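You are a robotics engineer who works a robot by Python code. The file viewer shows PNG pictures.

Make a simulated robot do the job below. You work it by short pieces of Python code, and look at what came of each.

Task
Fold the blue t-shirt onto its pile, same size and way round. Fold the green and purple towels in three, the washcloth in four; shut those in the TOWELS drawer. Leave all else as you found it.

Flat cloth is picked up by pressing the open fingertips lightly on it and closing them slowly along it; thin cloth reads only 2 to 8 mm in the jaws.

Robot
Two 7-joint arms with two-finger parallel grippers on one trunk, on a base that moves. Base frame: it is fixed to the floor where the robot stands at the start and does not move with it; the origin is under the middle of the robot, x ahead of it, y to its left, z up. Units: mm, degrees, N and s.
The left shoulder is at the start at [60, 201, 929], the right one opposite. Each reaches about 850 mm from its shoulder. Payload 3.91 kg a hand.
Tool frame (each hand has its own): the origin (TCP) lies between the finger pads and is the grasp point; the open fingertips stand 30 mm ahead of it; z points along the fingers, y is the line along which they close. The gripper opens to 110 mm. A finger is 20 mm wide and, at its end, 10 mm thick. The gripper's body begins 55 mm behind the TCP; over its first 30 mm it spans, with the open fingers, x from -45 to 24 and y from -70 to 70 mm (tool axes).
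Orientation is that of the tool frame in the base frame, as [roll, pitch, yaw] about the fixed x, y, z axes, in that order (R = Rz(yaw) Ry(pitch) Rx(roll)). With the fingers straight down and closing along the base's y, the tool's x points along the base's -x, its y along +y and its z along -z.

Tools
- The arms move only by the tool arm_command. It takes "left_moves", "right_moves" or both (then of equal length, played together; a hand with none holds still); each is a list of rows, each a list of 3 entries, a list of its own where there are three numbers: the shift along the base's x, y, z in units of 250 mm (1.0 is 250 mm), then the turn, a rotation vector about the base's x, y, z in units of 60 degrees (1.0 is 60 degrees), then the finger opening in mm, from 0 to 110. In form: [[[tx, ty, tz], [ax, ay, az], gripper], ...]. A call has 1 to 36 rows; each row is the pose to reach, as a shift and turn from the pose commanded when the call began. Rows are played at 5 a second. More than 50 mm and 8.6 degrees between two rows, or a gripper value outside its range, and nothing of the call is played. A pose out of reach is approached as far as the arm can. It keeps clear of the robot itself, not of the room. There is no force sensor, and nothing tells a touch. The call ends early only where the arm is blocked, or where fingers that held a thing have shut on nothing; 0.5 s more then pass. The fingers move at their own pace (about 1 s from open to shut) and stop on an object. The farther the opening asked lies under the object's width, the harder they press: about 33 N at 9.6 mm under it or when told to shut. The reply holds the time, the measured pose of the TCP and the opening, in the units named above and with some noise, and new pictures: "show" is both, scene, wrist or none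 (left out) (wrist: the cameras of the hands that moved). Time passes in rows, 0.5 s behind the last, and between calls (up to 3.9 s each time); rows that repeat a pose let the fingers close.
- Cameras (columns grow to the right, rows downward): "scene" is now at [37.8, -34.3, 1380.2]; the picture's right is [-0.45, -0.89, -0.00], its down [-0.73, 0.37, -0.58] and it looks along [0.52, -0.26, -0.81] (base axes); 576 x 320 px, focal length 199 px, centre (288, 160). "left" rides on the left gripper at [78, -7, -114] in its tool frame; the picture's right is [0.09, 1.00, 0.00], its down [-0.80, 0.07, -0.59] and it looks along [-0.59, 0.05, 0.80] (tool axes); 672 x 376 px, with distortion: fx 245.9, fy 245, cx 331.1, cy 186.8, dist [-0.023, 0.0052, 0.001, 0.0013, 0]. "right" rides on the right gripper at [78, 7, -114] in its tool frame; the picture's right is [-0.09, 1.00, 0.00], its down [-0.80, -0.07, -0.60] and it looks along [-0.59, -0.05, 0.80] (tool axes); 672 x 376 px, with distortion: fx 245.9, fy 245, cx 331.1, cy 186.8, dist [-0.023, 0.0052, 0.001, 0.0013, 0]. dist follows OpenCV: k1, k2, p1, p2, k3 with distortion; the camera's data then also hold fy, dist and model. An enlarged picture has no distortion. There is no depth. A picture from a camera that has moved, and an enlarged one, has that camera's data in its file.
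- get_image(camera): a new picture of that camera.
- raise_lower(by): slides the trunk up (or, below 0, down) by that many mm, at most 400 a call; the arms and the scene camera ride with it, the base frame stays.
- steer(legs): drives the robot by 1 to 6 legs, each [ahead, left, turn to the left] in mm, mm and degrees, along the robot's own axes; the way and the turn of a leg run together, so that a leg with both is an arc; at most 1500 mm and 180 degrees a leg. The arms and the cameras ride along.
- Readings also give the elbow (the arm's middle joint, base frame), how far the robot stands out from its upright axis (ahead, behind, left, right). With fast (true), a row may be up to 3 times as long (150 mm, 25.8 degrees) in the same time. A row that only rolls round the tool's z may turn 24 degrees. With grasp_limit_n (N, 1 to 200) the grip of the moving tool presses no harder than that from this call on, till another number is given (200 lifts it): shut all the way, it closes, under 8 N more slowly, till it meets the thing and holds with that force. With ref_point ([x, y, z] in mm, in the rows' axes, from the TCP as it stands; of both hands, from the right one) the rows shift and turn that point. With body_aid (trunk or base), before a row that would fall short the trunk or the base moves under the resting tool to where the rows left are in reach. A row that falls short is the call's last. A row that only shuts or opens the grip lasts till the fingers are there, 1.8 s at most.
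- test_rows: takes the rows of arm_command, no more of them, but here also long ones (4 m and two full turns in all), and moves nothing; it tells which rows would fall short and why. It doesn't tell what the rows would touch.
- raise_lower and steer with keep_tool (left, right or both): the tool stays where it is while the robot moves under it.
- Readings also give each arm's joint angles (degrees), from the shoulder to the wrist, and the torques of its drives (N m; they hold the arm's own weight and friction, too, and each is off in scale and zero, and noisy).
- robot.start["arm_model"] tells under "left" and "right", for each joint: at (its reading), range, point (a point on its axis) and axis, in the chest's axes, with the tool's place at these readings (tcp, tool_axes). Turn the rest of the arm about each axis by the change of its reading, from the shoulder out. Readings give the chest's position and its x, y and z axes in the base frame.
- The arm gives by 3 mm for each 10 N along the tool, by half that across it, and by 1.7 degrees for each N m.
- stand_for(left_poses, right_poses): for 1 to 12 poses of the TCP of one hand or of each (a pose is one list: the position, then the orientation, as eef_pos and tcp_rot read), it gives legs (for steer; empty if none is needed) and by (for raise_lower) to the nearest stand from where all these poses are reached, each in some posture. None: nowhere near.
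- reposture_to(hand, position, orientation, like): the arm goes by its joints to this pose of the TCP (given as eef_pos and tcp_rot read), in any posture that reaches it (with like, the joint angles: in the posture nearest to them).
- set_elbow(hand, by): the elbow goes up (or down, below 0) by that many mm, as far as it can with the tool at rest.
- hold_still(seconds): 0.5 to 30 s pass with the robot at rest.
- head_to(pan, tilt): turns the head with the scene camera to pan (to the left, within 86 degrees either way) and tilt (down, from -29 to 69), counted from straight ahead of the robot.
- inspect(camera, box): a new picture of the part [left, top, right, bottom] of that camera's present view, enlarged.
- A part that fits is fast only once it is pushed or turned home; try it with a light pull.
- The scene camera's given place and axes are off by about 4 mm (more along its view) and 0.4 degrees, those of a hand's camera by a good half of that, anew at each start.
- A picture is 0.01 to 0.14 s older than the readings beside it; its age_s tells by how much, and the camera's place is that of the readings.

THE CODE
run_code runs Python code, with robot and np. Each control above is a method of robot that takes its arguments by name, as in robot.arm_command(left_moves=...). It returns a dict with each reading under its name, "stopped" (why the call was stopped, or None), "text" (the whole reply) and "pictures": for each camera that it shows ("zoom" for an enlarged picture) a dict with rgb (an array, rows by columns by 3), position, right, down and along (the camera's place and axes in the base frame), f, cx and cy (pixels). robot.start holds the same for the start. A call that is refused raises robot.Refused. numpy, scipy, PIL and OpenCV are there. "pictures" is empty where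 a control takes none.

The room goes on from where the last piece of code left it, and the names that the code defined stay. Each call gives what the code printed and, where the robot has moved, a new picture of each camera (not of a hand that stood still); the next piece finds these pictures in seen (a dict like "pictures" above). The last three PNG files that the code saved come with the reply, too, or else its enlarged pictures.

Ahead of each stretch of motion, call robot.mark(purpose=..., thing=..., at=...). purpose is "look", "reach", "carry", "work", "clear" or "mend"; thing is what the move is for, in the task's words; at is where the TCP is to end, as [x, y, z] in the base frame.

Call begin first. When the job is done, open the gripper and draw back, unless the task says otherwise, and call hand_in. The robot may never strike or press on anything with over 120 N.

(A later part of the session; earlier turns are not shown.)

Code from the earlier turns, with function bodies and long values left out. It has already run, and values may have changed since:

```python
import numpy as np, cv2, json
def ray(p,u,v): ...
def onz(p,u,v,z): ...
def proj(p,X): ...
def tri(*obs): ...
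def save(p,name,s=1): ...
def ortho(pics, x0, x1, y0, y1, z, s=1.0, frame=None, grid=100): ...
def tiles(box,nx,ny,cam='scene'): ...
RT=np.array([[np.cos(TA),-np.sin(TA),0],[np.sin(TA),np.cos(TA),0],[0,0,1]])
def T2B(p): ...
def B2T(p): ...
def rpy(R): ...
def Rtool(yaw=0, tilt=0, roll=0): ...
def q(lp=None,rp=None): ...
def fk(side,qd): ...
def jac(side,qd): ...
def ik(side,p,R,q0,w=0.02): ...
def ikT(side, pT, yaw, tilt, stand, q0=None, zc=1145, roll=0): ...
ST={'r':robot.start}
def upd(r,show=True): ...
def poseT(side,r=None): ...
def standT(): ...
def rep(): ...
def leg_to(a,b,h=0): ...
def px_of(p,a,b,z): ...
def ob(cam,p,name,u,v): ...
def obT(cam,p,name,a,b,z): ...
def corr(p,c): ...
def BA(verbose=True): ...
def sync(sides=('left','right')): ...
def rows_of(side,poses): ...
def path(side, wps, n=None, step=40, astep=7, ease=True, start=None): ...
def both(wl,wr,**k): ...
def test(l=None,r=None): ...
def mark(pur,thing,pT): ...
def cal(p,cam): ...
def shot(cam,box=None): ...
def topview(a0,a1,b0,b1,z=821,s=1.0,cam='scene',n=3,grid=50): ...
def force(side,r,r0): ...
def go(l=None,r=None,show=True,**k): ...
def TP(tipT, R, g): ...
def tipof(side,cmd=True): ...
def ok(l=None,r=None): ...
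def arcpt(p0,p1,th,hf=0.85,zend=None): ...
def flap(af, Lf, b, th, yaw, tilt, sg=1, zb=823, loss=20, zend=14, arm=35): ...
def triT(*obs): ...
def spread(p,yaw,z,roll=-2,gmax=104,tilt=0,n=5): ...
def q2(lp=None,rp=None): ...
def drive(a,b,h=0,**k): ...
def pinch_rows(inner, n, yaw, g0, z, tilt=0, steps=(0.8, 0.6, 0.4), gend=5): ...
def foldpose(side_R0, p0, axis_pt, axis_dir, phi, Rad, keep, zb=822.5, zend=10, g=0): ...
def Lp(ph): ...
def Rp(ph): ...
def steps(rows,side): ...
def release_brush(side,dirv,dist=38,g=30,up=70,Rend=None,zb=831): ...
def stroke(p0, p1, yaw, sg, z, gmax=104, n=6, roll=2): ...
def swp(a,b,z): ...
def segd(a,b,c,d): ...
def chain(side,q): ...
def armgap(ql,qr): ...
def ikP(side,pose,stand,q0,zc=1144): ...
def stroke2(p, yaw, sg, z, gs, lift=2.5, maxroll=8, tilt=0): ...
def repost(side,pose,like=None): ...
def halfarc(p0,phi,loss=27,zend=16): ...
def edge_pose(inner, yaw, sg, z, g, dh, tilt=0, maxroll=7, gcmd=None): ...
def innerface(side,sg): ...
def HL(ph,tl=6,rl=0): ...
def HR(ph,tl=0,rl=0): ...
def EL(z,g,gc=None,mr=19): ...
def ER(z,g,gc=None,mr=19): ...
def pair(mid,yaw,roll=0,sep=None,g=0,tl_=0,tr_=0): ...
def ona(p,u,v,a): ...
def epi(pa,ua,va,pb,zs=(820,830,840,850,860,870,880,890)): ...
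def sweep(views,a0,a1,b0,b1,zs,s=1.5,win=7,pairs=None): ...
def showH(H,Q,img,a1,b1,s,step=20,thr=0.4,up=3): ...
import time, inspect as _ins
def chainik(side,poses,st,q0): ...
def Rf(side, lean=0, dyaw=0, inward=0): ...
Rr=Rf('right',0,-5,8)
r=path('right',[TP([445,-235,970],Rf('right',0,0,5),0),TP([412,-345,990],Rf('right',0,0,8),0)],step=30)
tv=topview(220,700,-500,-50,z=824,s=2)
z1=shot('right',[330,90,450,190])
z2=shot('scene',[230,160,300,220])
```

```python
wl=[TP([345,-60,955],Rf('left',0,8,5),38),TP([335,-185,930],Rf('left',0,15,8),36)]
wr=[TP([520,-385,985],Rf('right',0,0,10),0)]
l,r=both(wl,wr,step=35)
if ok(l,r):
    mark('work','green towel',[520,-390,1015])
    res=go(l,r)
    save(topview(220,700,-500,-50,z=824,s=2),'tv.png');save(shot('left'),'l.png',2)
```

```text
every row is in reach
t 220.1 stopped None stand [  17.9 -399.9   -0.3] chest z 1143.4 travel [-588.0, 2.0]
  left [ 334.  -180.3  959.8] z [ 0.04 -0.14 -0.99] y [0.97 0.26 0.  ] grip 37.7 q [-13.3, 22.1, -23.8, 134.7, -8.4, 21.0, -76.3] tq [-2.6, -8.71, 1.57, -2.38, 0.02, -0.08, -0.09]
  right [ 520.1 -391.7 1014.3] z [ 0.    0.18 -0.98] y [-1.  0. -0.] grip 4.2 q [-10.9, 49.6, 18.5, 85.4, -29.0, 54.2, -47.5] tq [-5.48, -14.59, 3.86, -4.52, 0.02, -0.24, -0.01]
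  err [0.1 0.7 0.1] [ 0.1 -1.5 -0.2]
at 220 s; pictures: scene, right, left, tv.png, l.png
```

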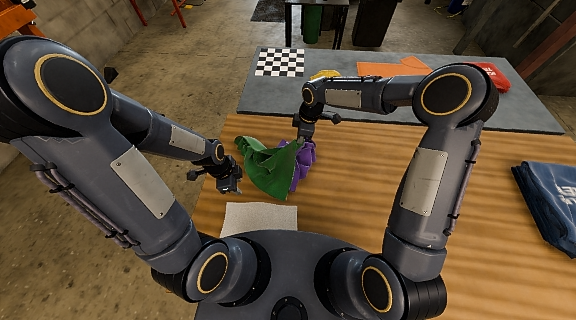

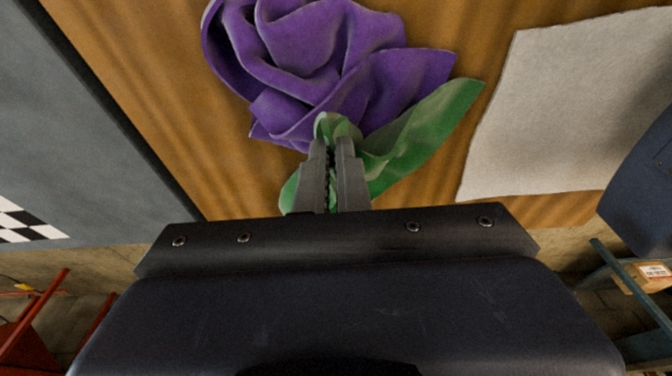

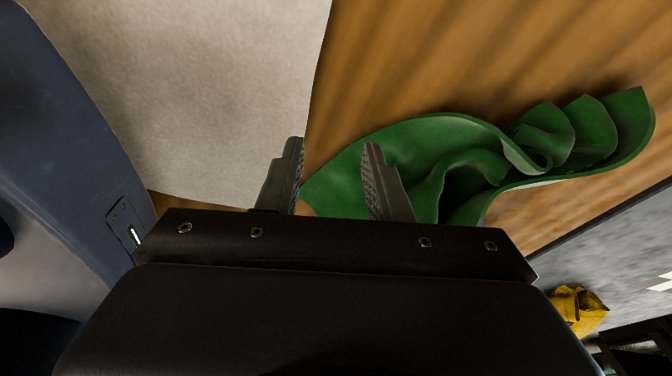

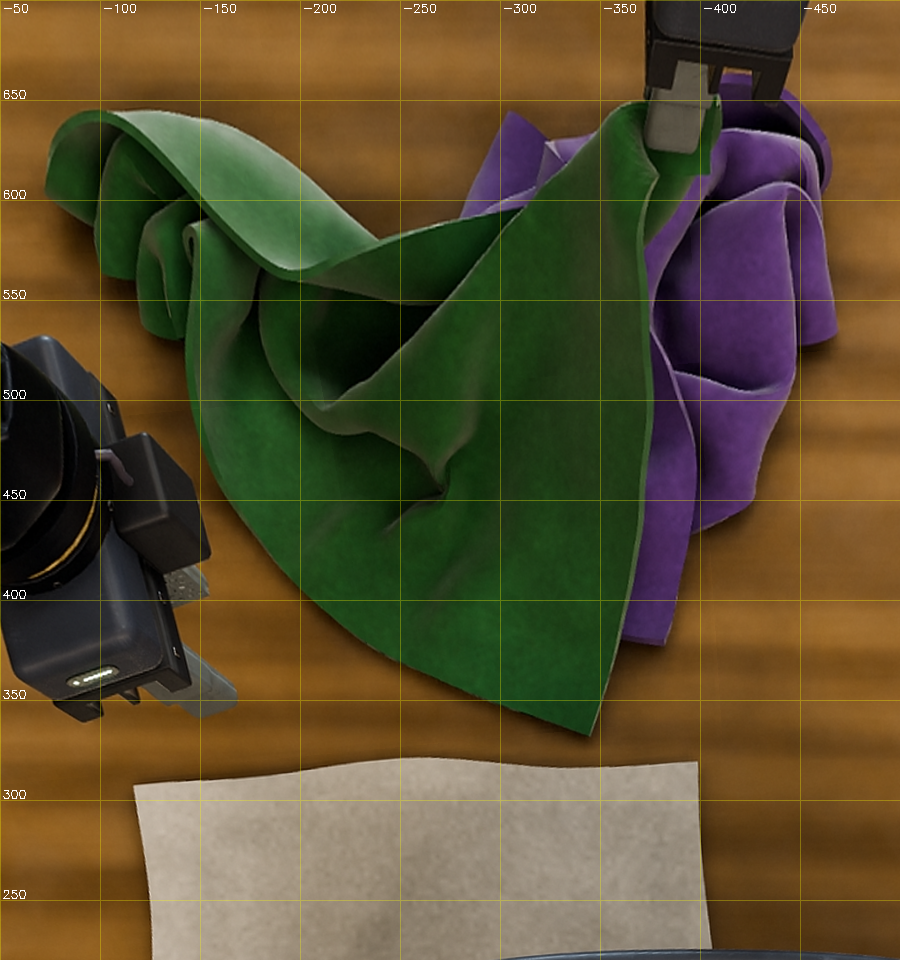

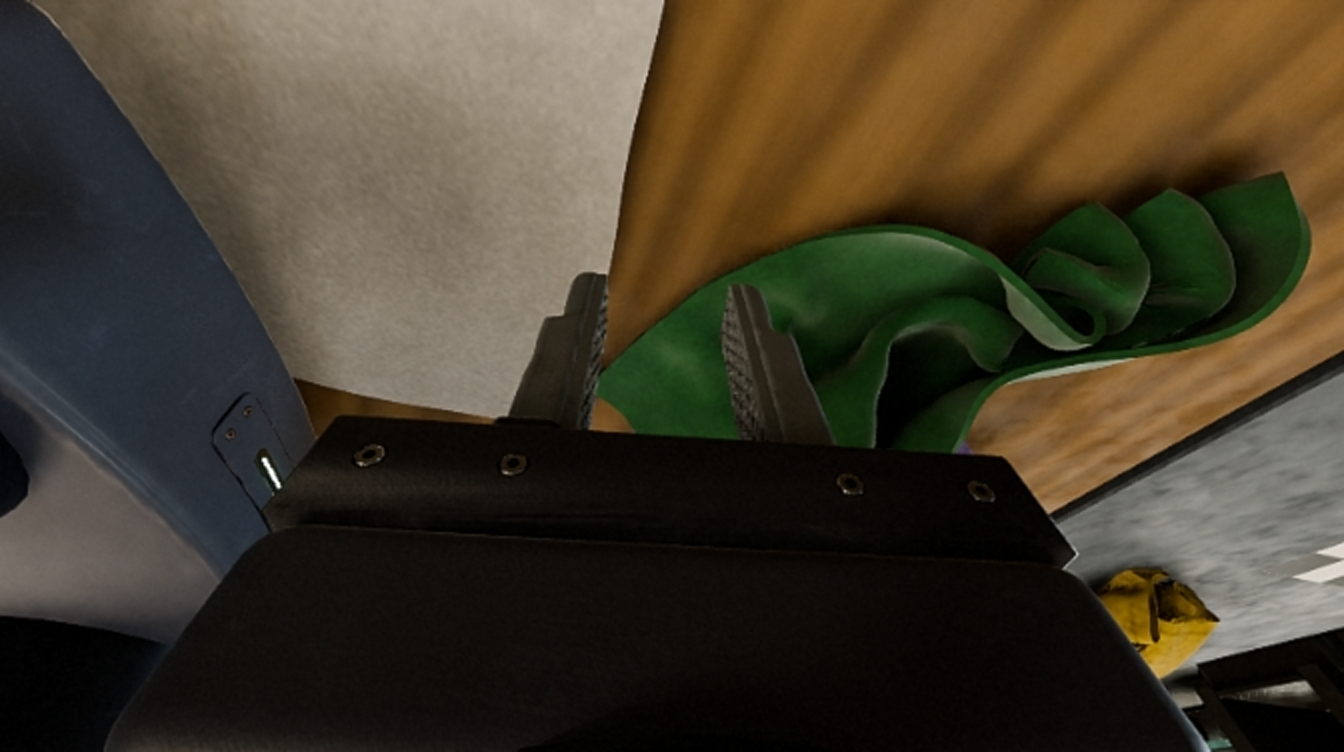

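```python
z1=shot('right',[380,40,520,150]);save(z1,'z1.png',2)
z2=shot('scene',[250,160,320,215]);save(z2,'z2.png',2)
z3=shot('left',[270,130,400,220]);save(z3,'z3.png',2)
```

```text
at 220 s; pictures: z1.png, z2.png, z3.png
```

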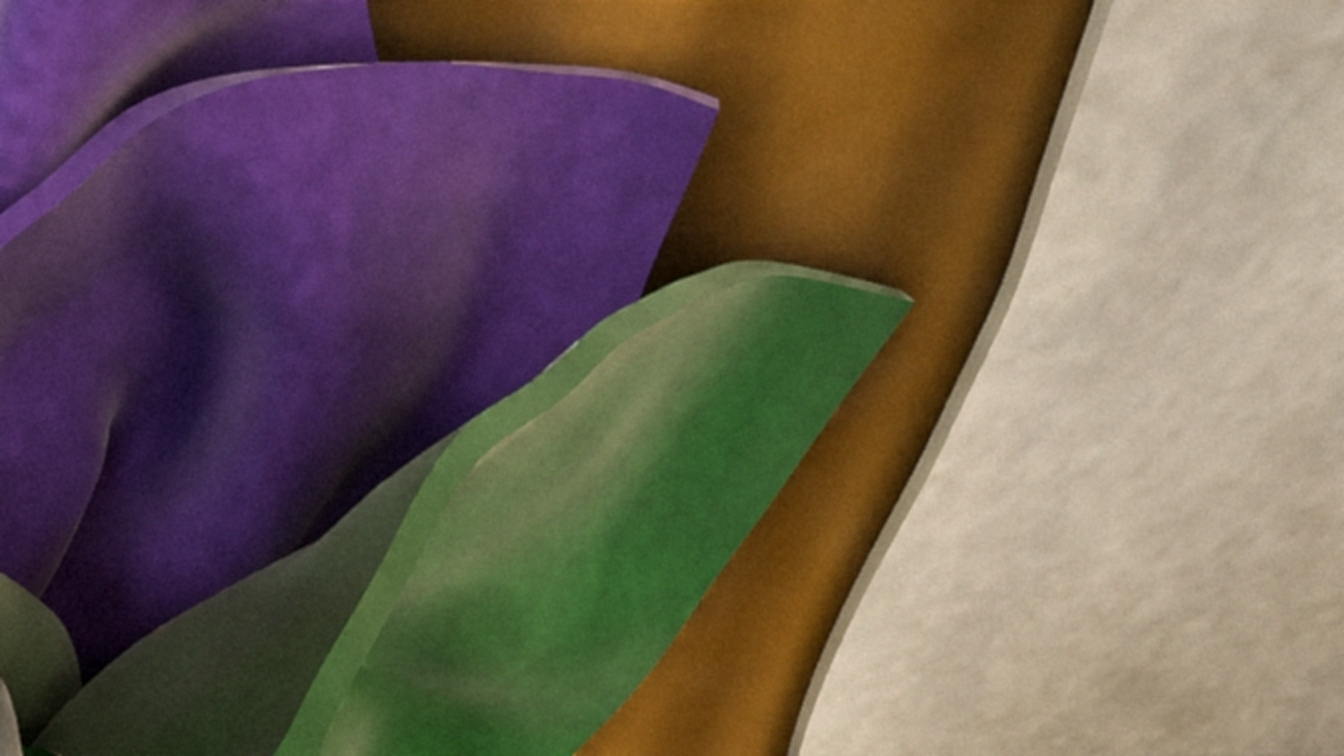

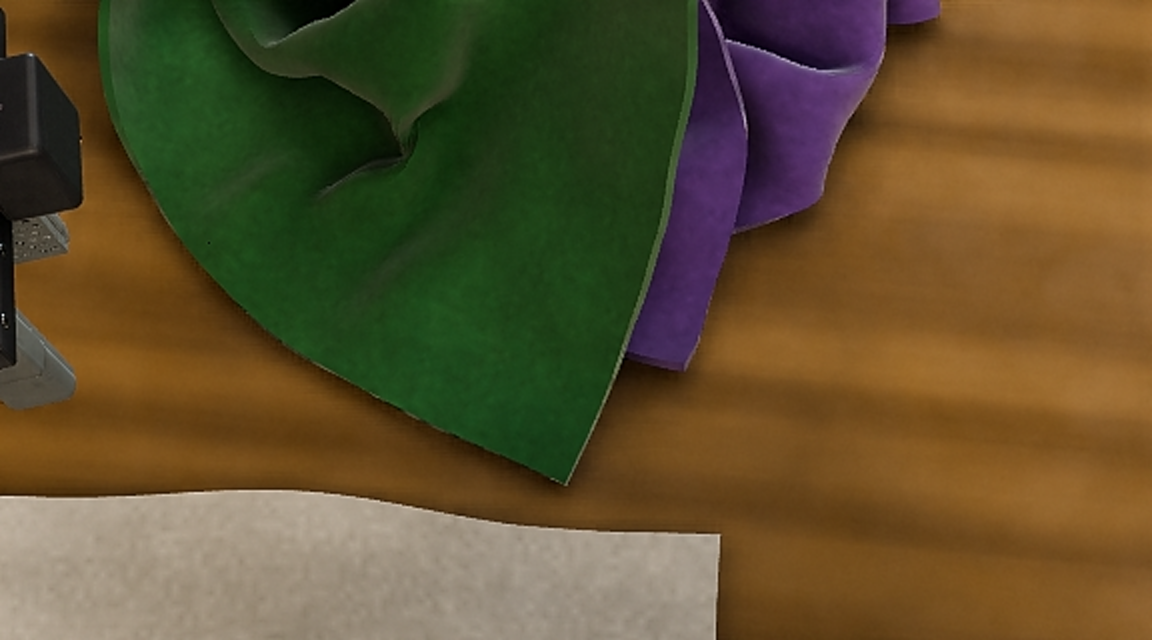

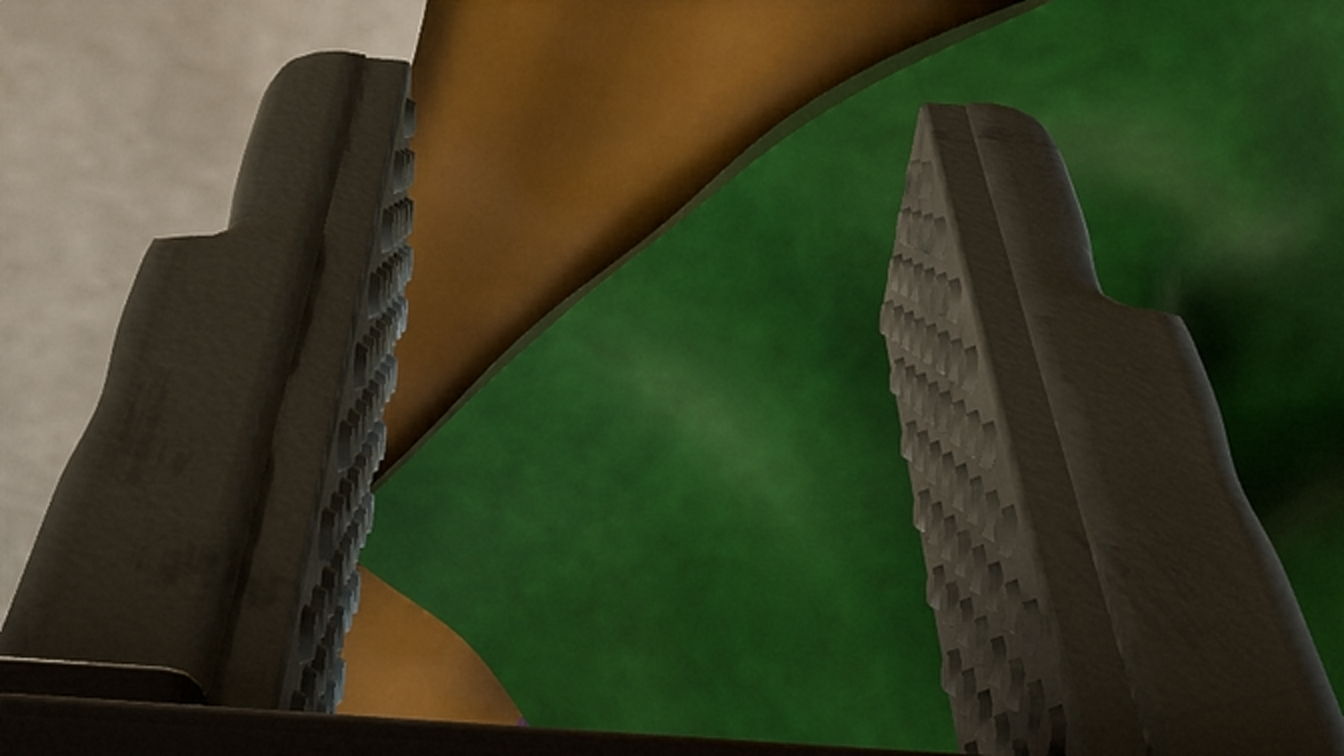

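```python
G2,e=triT((z1,912,300),(z2,566,484));print(G2,e)
P2=triT((z1,718,105),(z2,686,358));print('purple',P2)
u=np.array([0.95,-0.31]);v=np.array([0.36,0.93]);c=G2[:2]+15*u+25*v;print(c)
Rl=Rtool(-21)
r0=ST['r']
l=path('left',[TP([350,-290,905],Rtool(-35,3),36),TP([*c,860],Rl,34),TP([*c,832],Rl,34)],step=35)+[TP([*c,824],Rl,34),TP([*c,821.3],Rl,34)]
if ok(l):
    mark('reach','green towel',[*c,851])
    res=go(l)
    print(force('left',res,r0),tipof('left',False))
    save(shot('left',[240,70,420,200]),'z.png')
```

```text
[ 332.6 -345.3  822.2] [0.4, 0.4]
purple (array([ 380. , -383.6,  828.1]), [1.2, 1.2])
[ 355.85 -326.7 ]
every row is in reach
t 223.1 stopped None stand [  17.9 -399.9   -0.3] chest z 1143.7 travel [-588.0, 2.0]
  left [ 355.7 -327.   853.3] z [ 0. -0. -1.] y [ 0.36  0.93 -0.  ] grip 33.5 q [-41.7, 60.8, -25.4, 121.8, 24.4, 10.1, -18.6] tq [-2.57, -11.36, 0.48, -0.15, -0.18, -0.04, -0.1]
  right [ 520.  -392.4 1014.2] z [ 0.    0.18 -0.98] y [-1.  0. -0.] grip 4.2 q [-11.0, 49.6, 18.4, 85.5, -29.0, 54.1, -47.5] tq [-5.13, -14.47, 4.1, -4.78, 0.09, -0.15, -0.05]
  err [-0.2 -0.3  2. ] [-0.  -2.2 -0.3]
[-3.5  4.7 13.9] [ 355.74189783 -327.05718475  823.30004569]
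at 223 s; pictures: scene, left, z.png
```

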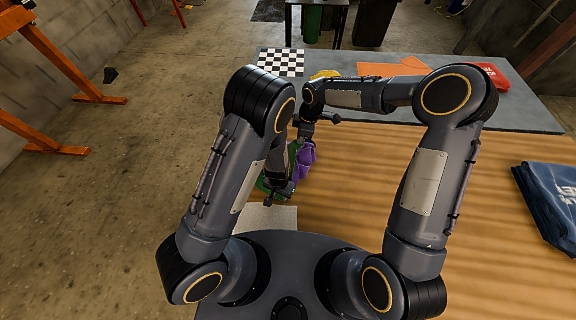

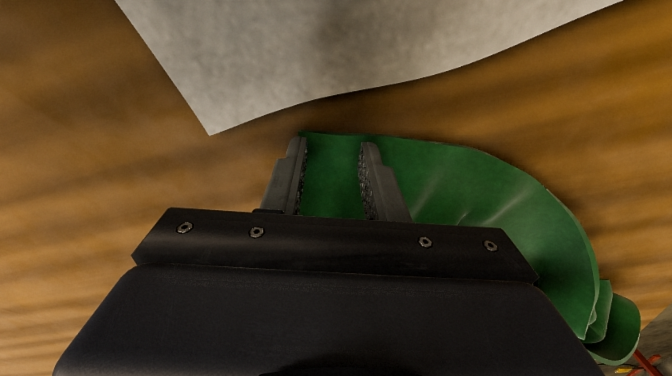

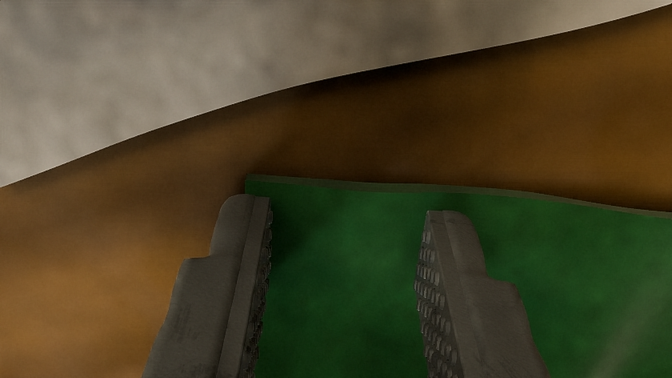

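```python
mark('work','green towel',[*c,851])
res=go([TP([*c,821.6],Rl,g) for g in (28,22,16,0,0)])
save(shot('left',[240,70,420,200]),'z.png')
wl=[TP([358,-322,860],Rl,0),TP([400,-260,990],Rtool(-50),0),TP([440,-200,1100],Rf('left',20),0)]
wr=[TP([520,-388,995],Rf('right',0,0,10),0),TP([490,-420,1050],Rf('right',10,0,5),0),TP([440,-445,1100],Rf('right',20),0)]
l,r=both(wl,wr,step=35)
print([round(float(np.linalg.norm((a[0]+30*(RT.T@a[1])[:,2])-(b[0]+30*(RT.T@b[1])[:,2])))) for a,b in zip(l,r)])
if 2<res['left_grip_width']<9 and ok(l,r):
    mark('work','green towel',[430,-200,1128])
    res=go(l,r)
    save(shot('scene',[150,60,400,240]),'s.png',2)
```

```text
t 230.0 stopped None stand [  17.9 -399.9   -0.3] chest z 1143.7 travel [-588.0, 2.0]
  left [ 355.9 -327.2  853.7] z [ 0. -0. -1.] y [0.36 0.93 0.  ] grip 5.9 q [-41.8, 60.7, -25.4, 121.9, 24.5, 9.9, -18.5] tq [-2.86, -10.86, 0.02, 0.27, -0.15, -0.03, -0.1]
  right [ 519.9 -392.3 1014.3] z [ 0.    0.18 -0.98] y [-1.  0. -0.] grip 4.2 q [-11.0, 49.6, 18.5, 85.5, -29.0, 54.1, -47.5] tq [-5.06, -14.43, 4.15, -5.03, 0.06, -0.23, -0.03]
  err [ 0.1 -0.5  2.1] [-0.1 -2.1 -0.2]
[229, 219, 208, 196, 189, 190, 196, 203, 213, 222, 231, 238, 245]
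every row is in reach
t 233.3 stopped None stand [  17.9 -399.9   -0.3] chest z 1143.9 travel [-588.0, 2.0]
  left [ 430.2 -200.  1127.9] z [ 0.34  0.   -0.94] y [ 0.94 -0.    0.34] grip 5.3 q [-54.1, 6.5, -43.8, 118.7, -27.2, 42.9, -64.5] tq [-1.65, -2.79, 2.25, -4.8, -0.28, -0.51, -0.08]
  right [ 430.5 -446.7 1127.8] z [ 0.34 -0.   -0.94] y [-0.94 -0.   -0.34] grip 4.1 q [-23.8, 19.9, 14.5, 111.6, -42.6, 52.7, -28.7] tq [-2.59, -8.17, 2.83, -5.58, -0.29, -0.15, -0.04]
  err [ 0.5  0.  -0.3] [ 0.8 -1.7 -0.4]
at 234 s; pictures: scene, right, left, z.png, s.png
```

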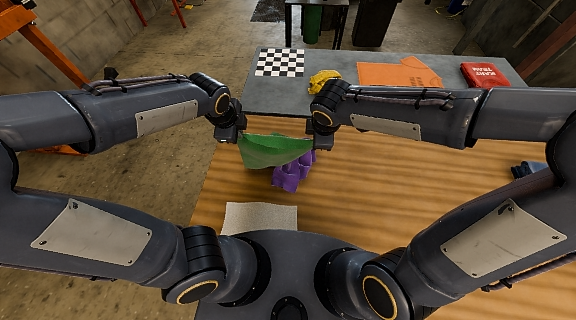

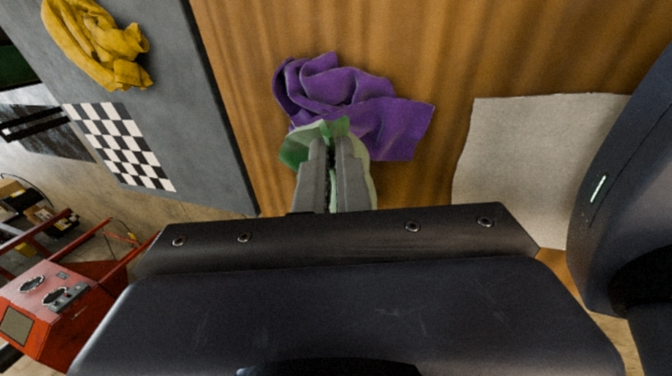

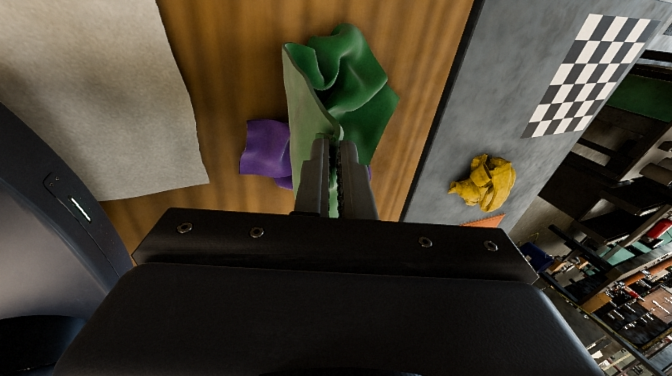

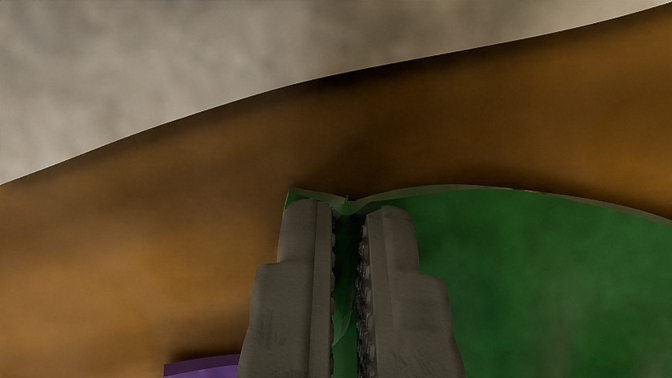

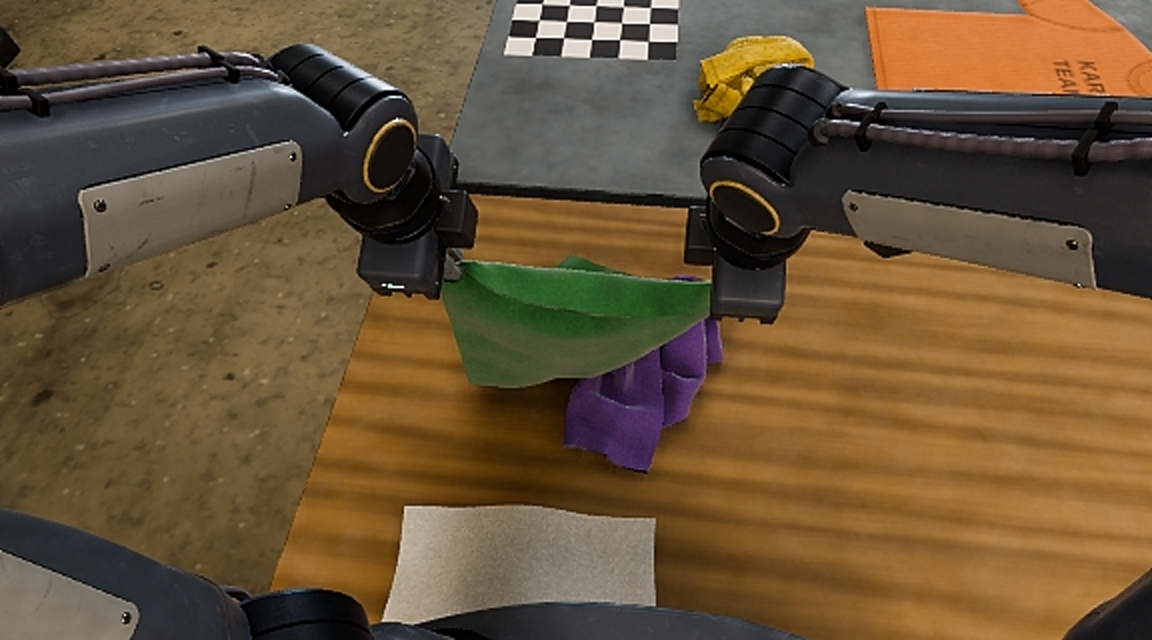

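```python
def hp(a,b,z,lean,sep,g=0,dy=0):
    e=np.array([-np.sin(np.radians(dy)),np.cos(np.radians(dy)),0]);m=np.array([a,b,z],float)
    return TP(m+e*sep/2,Rf('left',lean,dy),g),TP(m-e*sep/2,Rf('right',lean,dy),g)
def hpath(W,**k): return both([w[0] for w in W],[w[1] for w in W],**k)
l,r=hpath([hp(450,-325,1250,35,243),hp(450,-380,1410,55,243)],step=35)
if ok(l,r):
    mark('carry','green towel',[425,-258,1427])
    res=go(l,r)
    save(shot('scene'),'s.png',2);save(shot('left'),'l.png',2);save(shot('right'),'r.png',2)
```

```text
every row is in reach
t 237.7 stopped None stand [  17.9 -399.9   -0.3] chest z 1143.9 travel [-588.0, 2.0]
  left [ 425.9 -258.3 1426.8] z [ 0.82 -0.   -0.58] y [0.58 0.   0.82] grip 5.3 q [-68.7, -8.2, -18.0, 93.9, -55.8, 70.8, -41.9] tq [-1.36, 0.05, 2.01, -5.86, -0.82, -0.79, -0.03]
  right [ 426.2 -502.2 1426.1] z [ 0.82 -0.   -0.58] y [-0.58 -0.   -0.82] grip 3.9 q [-31.0, -3.9, 19.2, 92.6, -52.8, 68.7, -40.0] tq [-1.59, -1.99, 2.3, -6.75, -0.85, -0.65, 0.04]
  err [ 0.5  0.2 -0.4] [ 0.8 -0.7 -1.1]
at 239 s; pictures: scene, right, left, s.png, l.png, r.png
```

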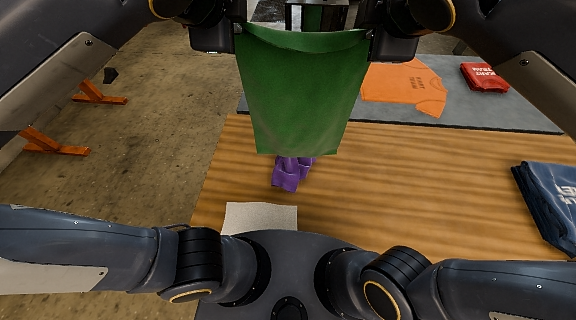

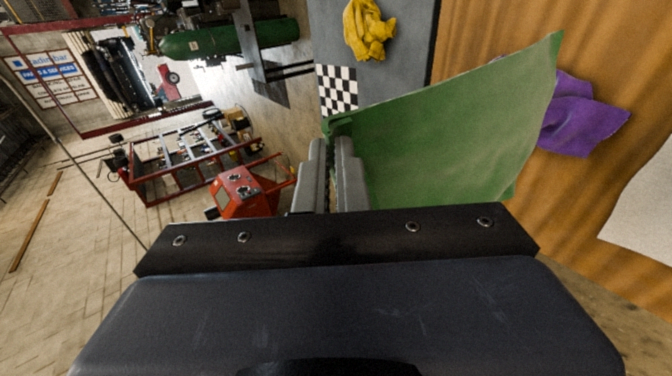

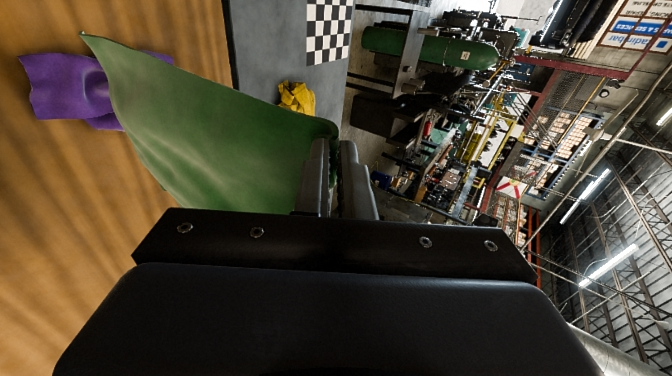

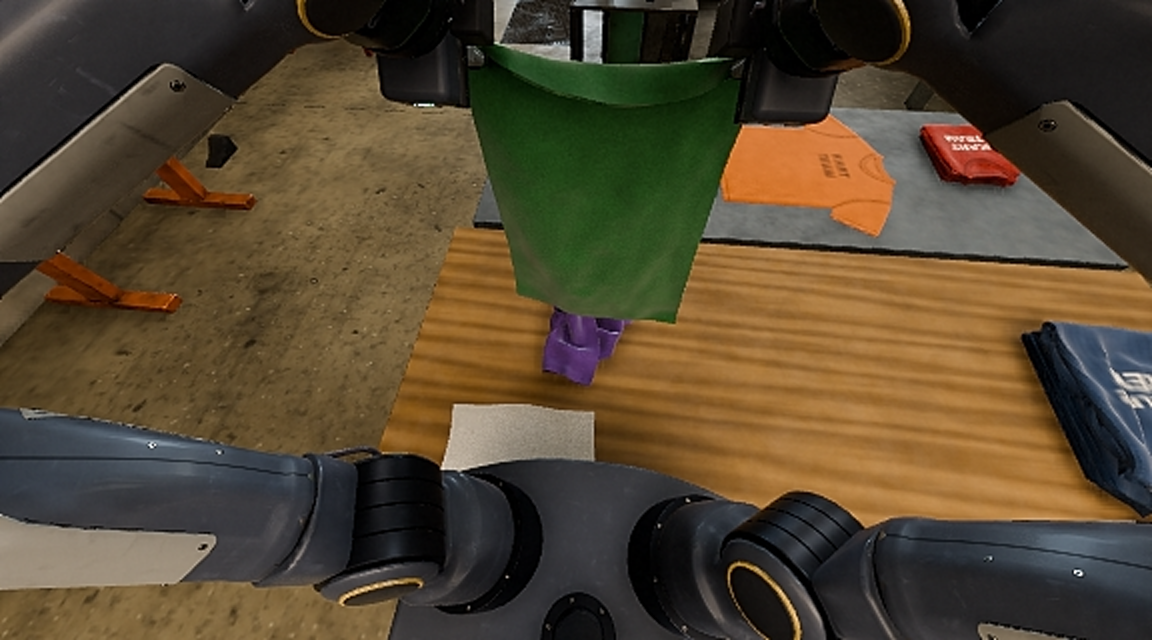

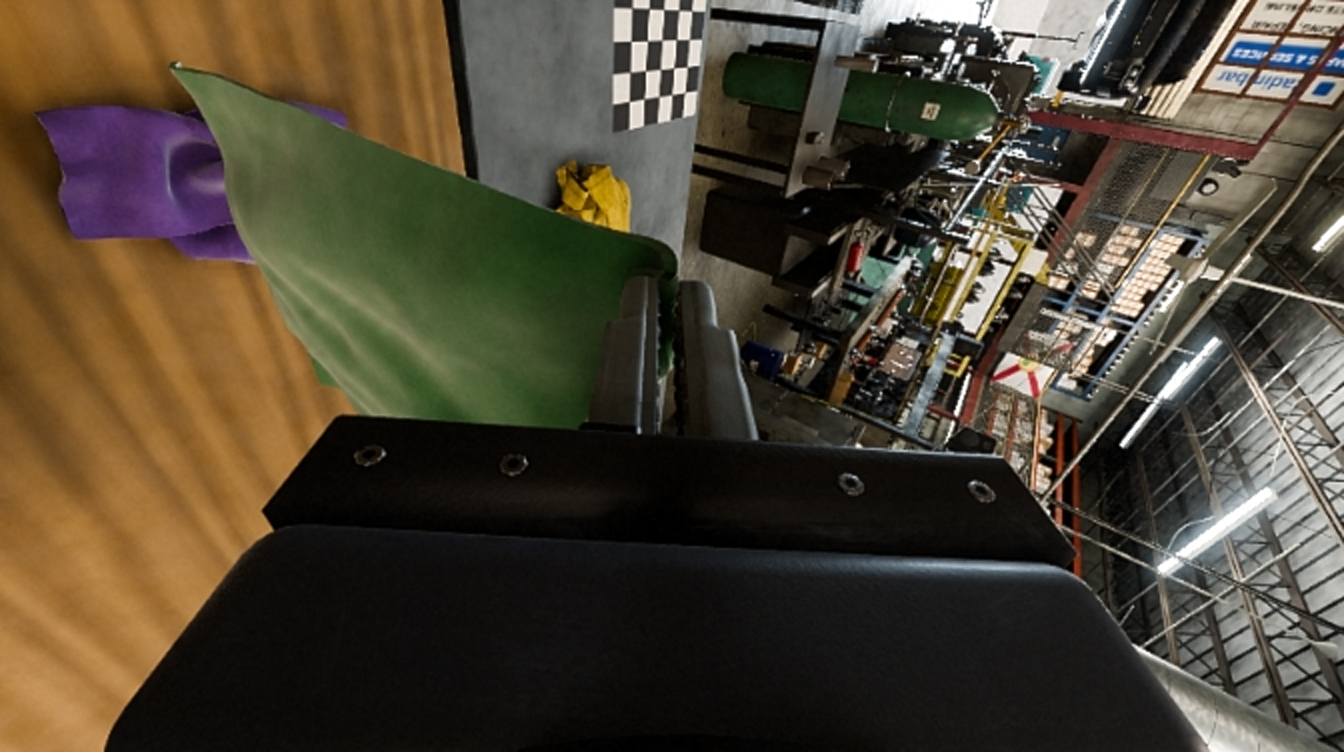

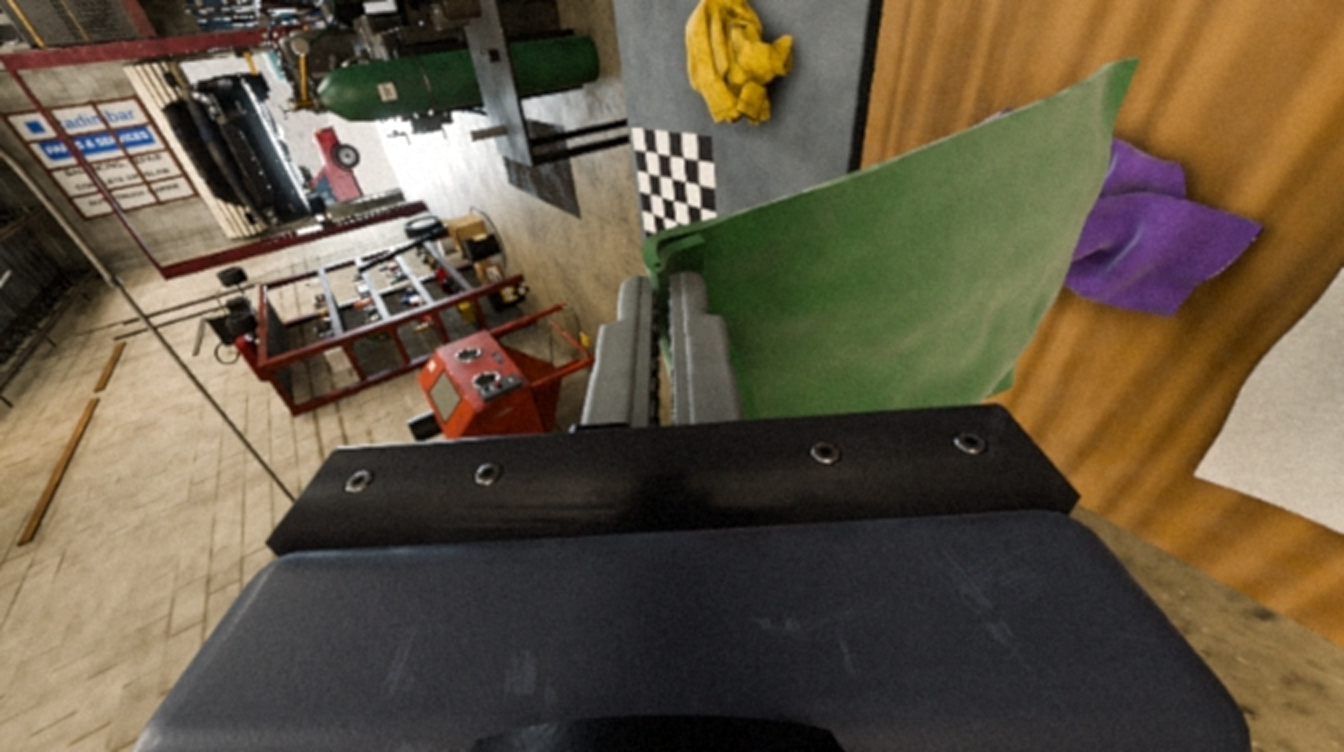

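```python
s_=shot('scene');l_=shot('left');r_=shot('right')
print('BL',triT((s_,518,294),(l_,172,64),(r_,1013,388)))
print('BR',triT((s_,676,323),(r_,1138,58),(l_,320,384)))
save(shot('scene',[200,0,400,70]),'z.png',2)
save(shot('left',[290,100,380,200]),'z1.png',1.5);save(shot('right',[290,100,380,200]),'z2.png',1.5)
```

```text
BL (array([ 461.5, -239.4,  990.8]), [8.9, 7.3, 4.6])
BR (array([ 469.1, -535. ,  959.4]), [11.7, 7.7, 7.4])
at 244 s; pictures: z.png, z1.png, z2.png
```

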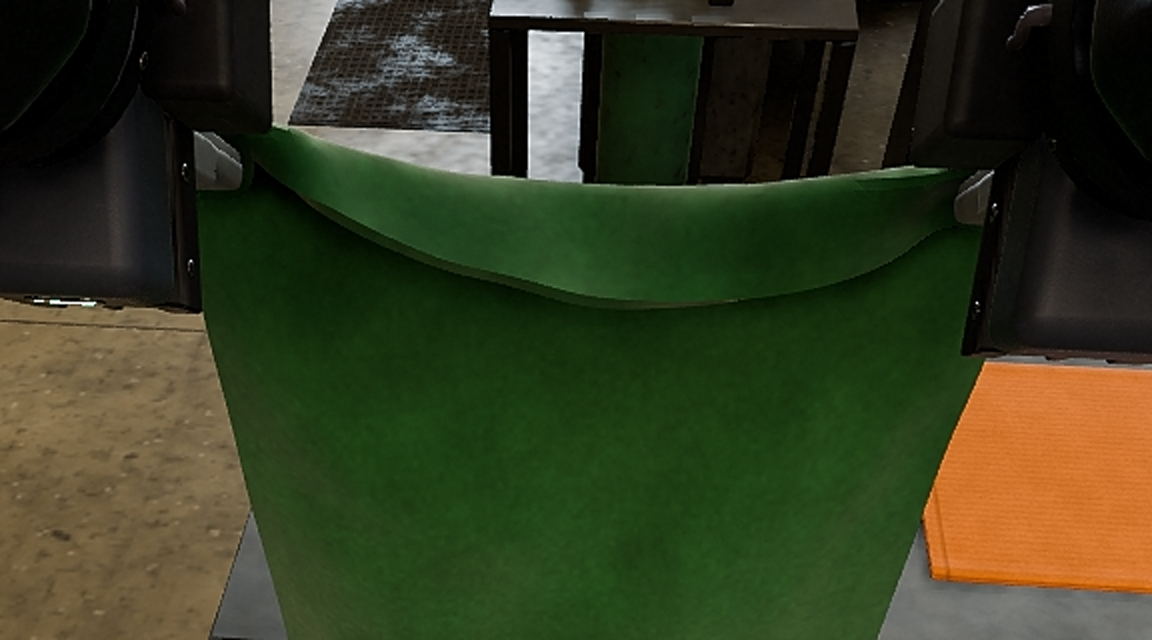

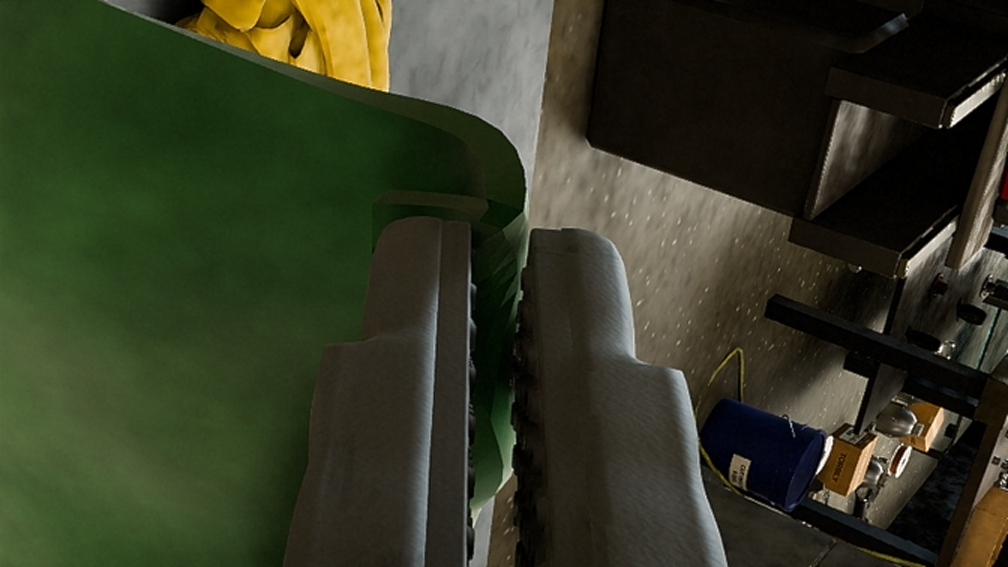

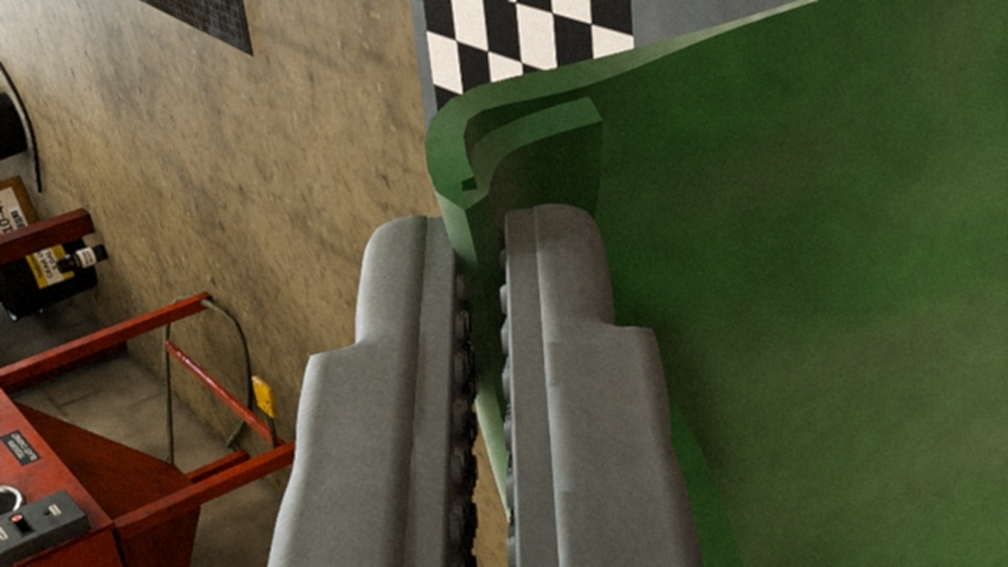

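```python
mark('carry','green towel',[168,-765,1427])
res=drive(-240,-905,0)
time.sleep(0.1)
s_=shot('scene');l_=shot('left');r_=shot('right')
save(s_,'s.png',2);save(l_,'l.png',2);save(r_,'r.png',2)
```

```text
t 247.5 stopped None stand [-236.5 -903.6    0.6] chest z 1143.9 travel [-588.0, 2.0]
  left [ 173.9 -758.8 1426.9] z [ 0.82  0.01 -0.58] y [0.58 0.01 0.82] grip 5.3 q [-68.7, -8.2, -18.1, 93.9, -55.8, 70.8, -41.9] tq [-1.05, 0.22, 2.34, -6.05, -0.88, -0.76, -0.11]
  right [  176.3 -1002.7  1426.3] z [ 0.82  0.01 -0.58] y [-0.57 -0.01 -0.82] grip 3.9 q [-31.1, -3.9, 19.2, 92.6, -52.8, 68.8, -40.0] tq [-1.23, -2.62, 2.12, -6.79, -0.74, -0.78, -0.06]
at 248 s; pictures: scene, right, left, s.png, l.png, r.png
```

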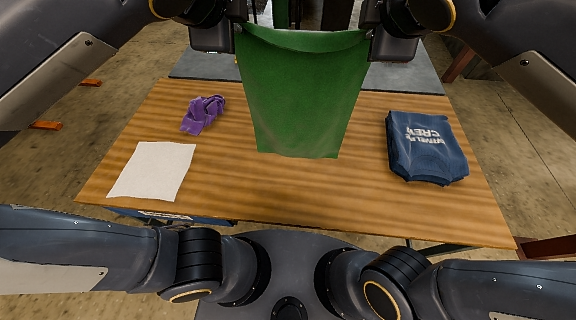

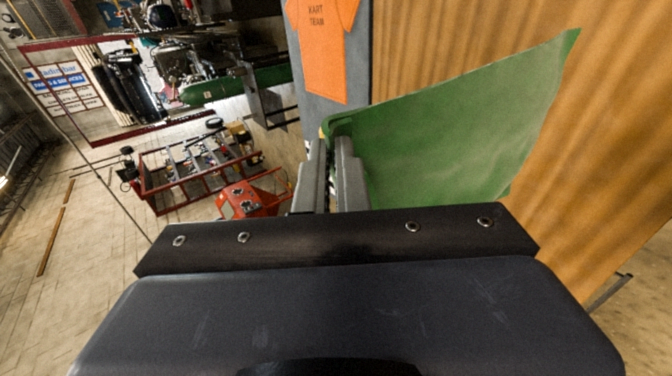

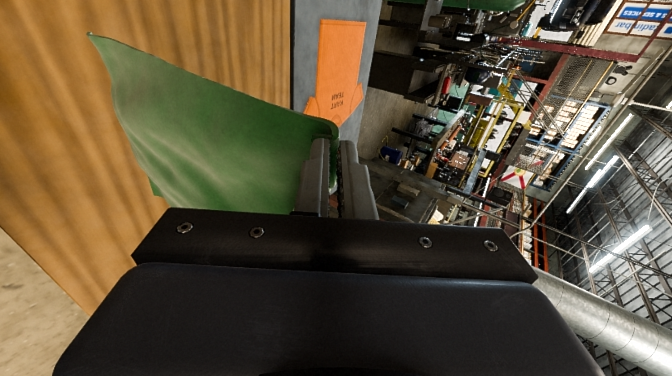

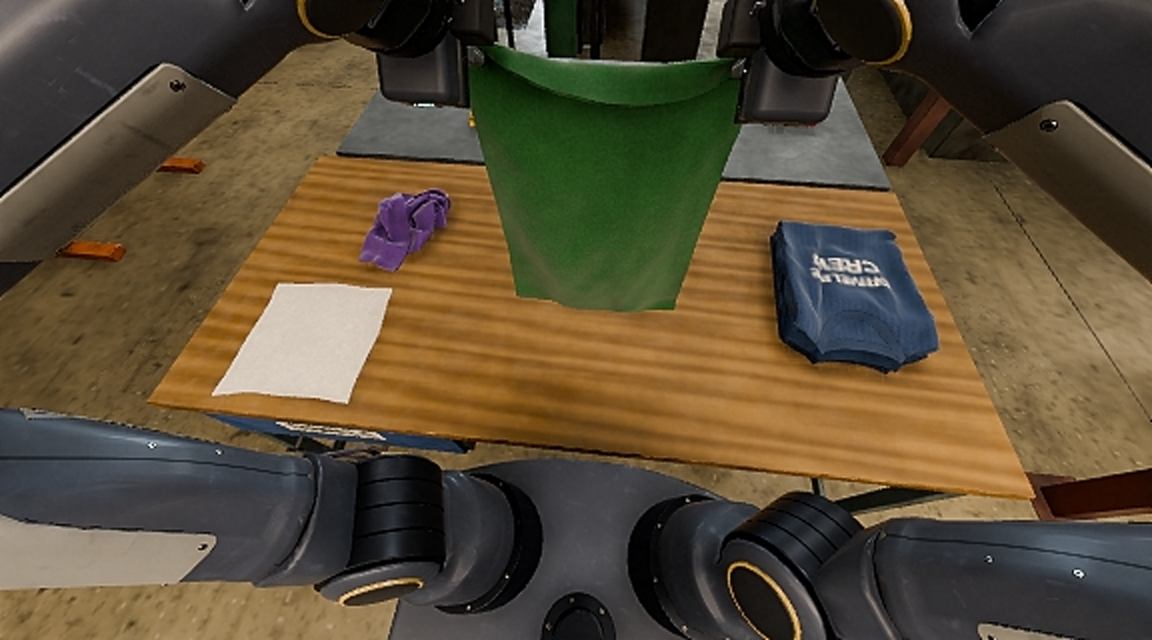

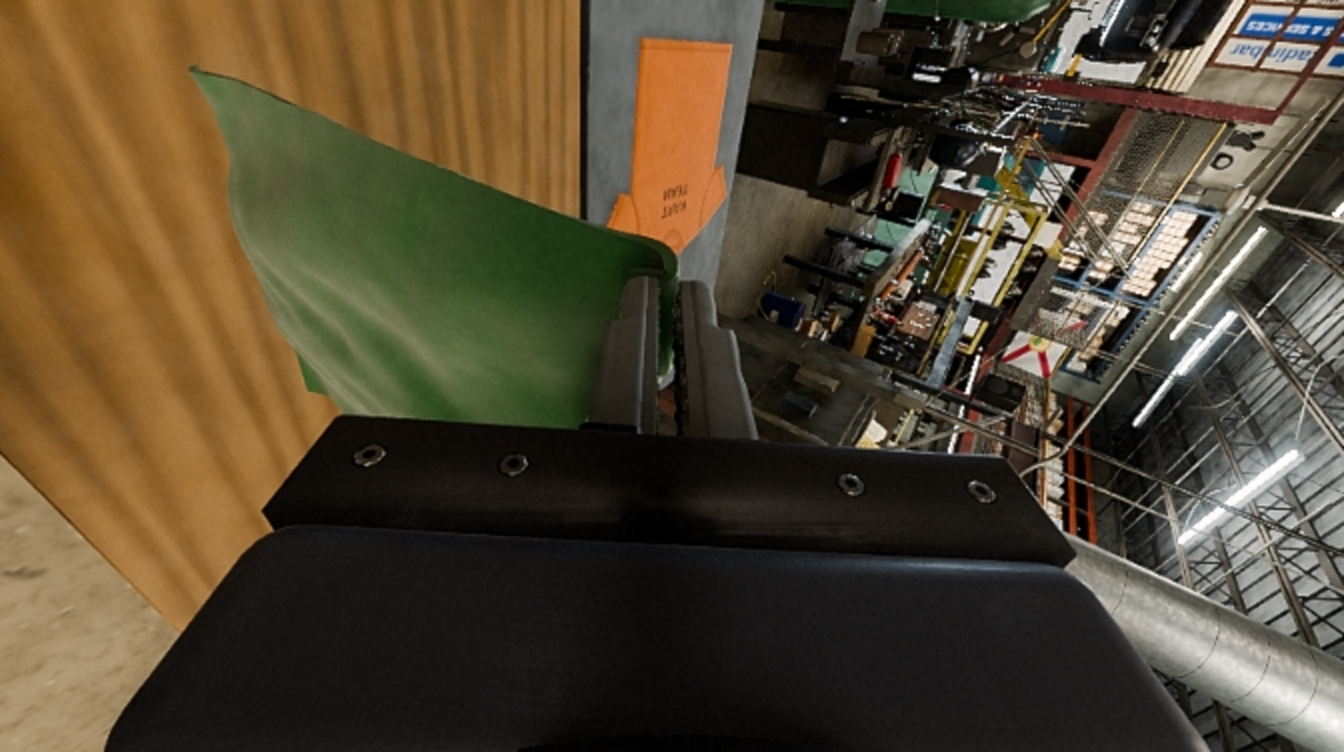

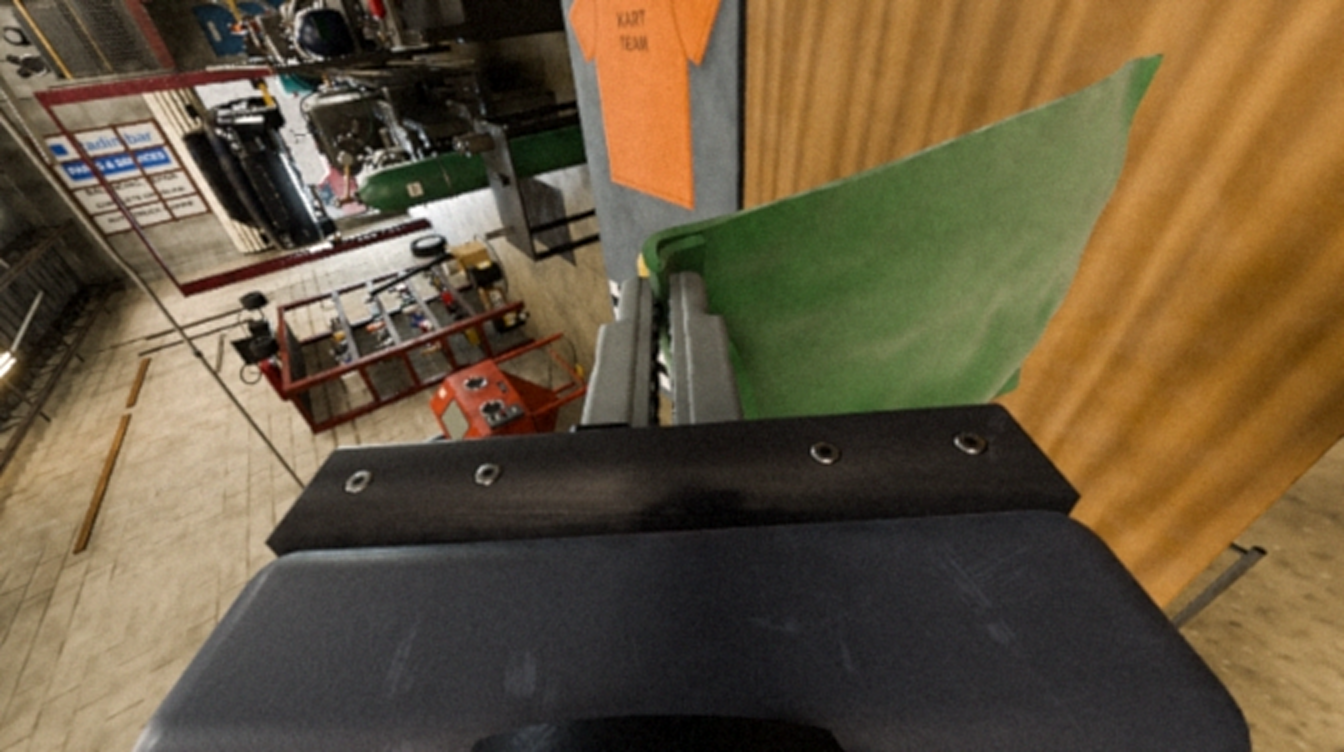

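```python
s_=shot('scene');l_=shot('left');r_=shot('right')
def gmask(p):
    im=p['rgb'].astype(int);return ((im[...,1]>im[...,0]+8)&(im[...,1]>im[...,2]+12))
def extreme(p,box,d,mask=gmask):
    m=mask(p);ys,xs=np.nonzero(m);k=(xs>=box[0])&(xs<box[2])&(ys>=box[1])&(ys<box[3]);xs,ys=xs[k],ys[k]
    i=np.argmax(xs*d[0]+ys*d[1]);return (p,2*xs[i]+1,2*ys[i]+1)
a=extreme(s_,(240,120,300,170),(-1,1));b=extreme(l_,(50,10,150,80),(-1,-1));print(a[1:],b[1:],triT(a,b))
a=extreme(s_,(300,120,360,170),(1,1));b=extreme(r_,(520,10,620,80),(1,-1));print(a[1:],b[1:],triT(a,b))
save(topview(-60,500,-1720,30,z=820,s=0.7),'tv.png')
```

```text
(np.int64(517), np.int64(299)) (np.int64(185), np.int64(71)) (array([ 211.6, -739.4,  985.4]), [0.5, 0.5])
(np.int64(673), np.int64(311)) (np.int64(1147), np.int64(59)) (array([  215.9, -1028.4,   980.6]), [2.9, 2.9])
at 250 s; pictures: tv.png
```

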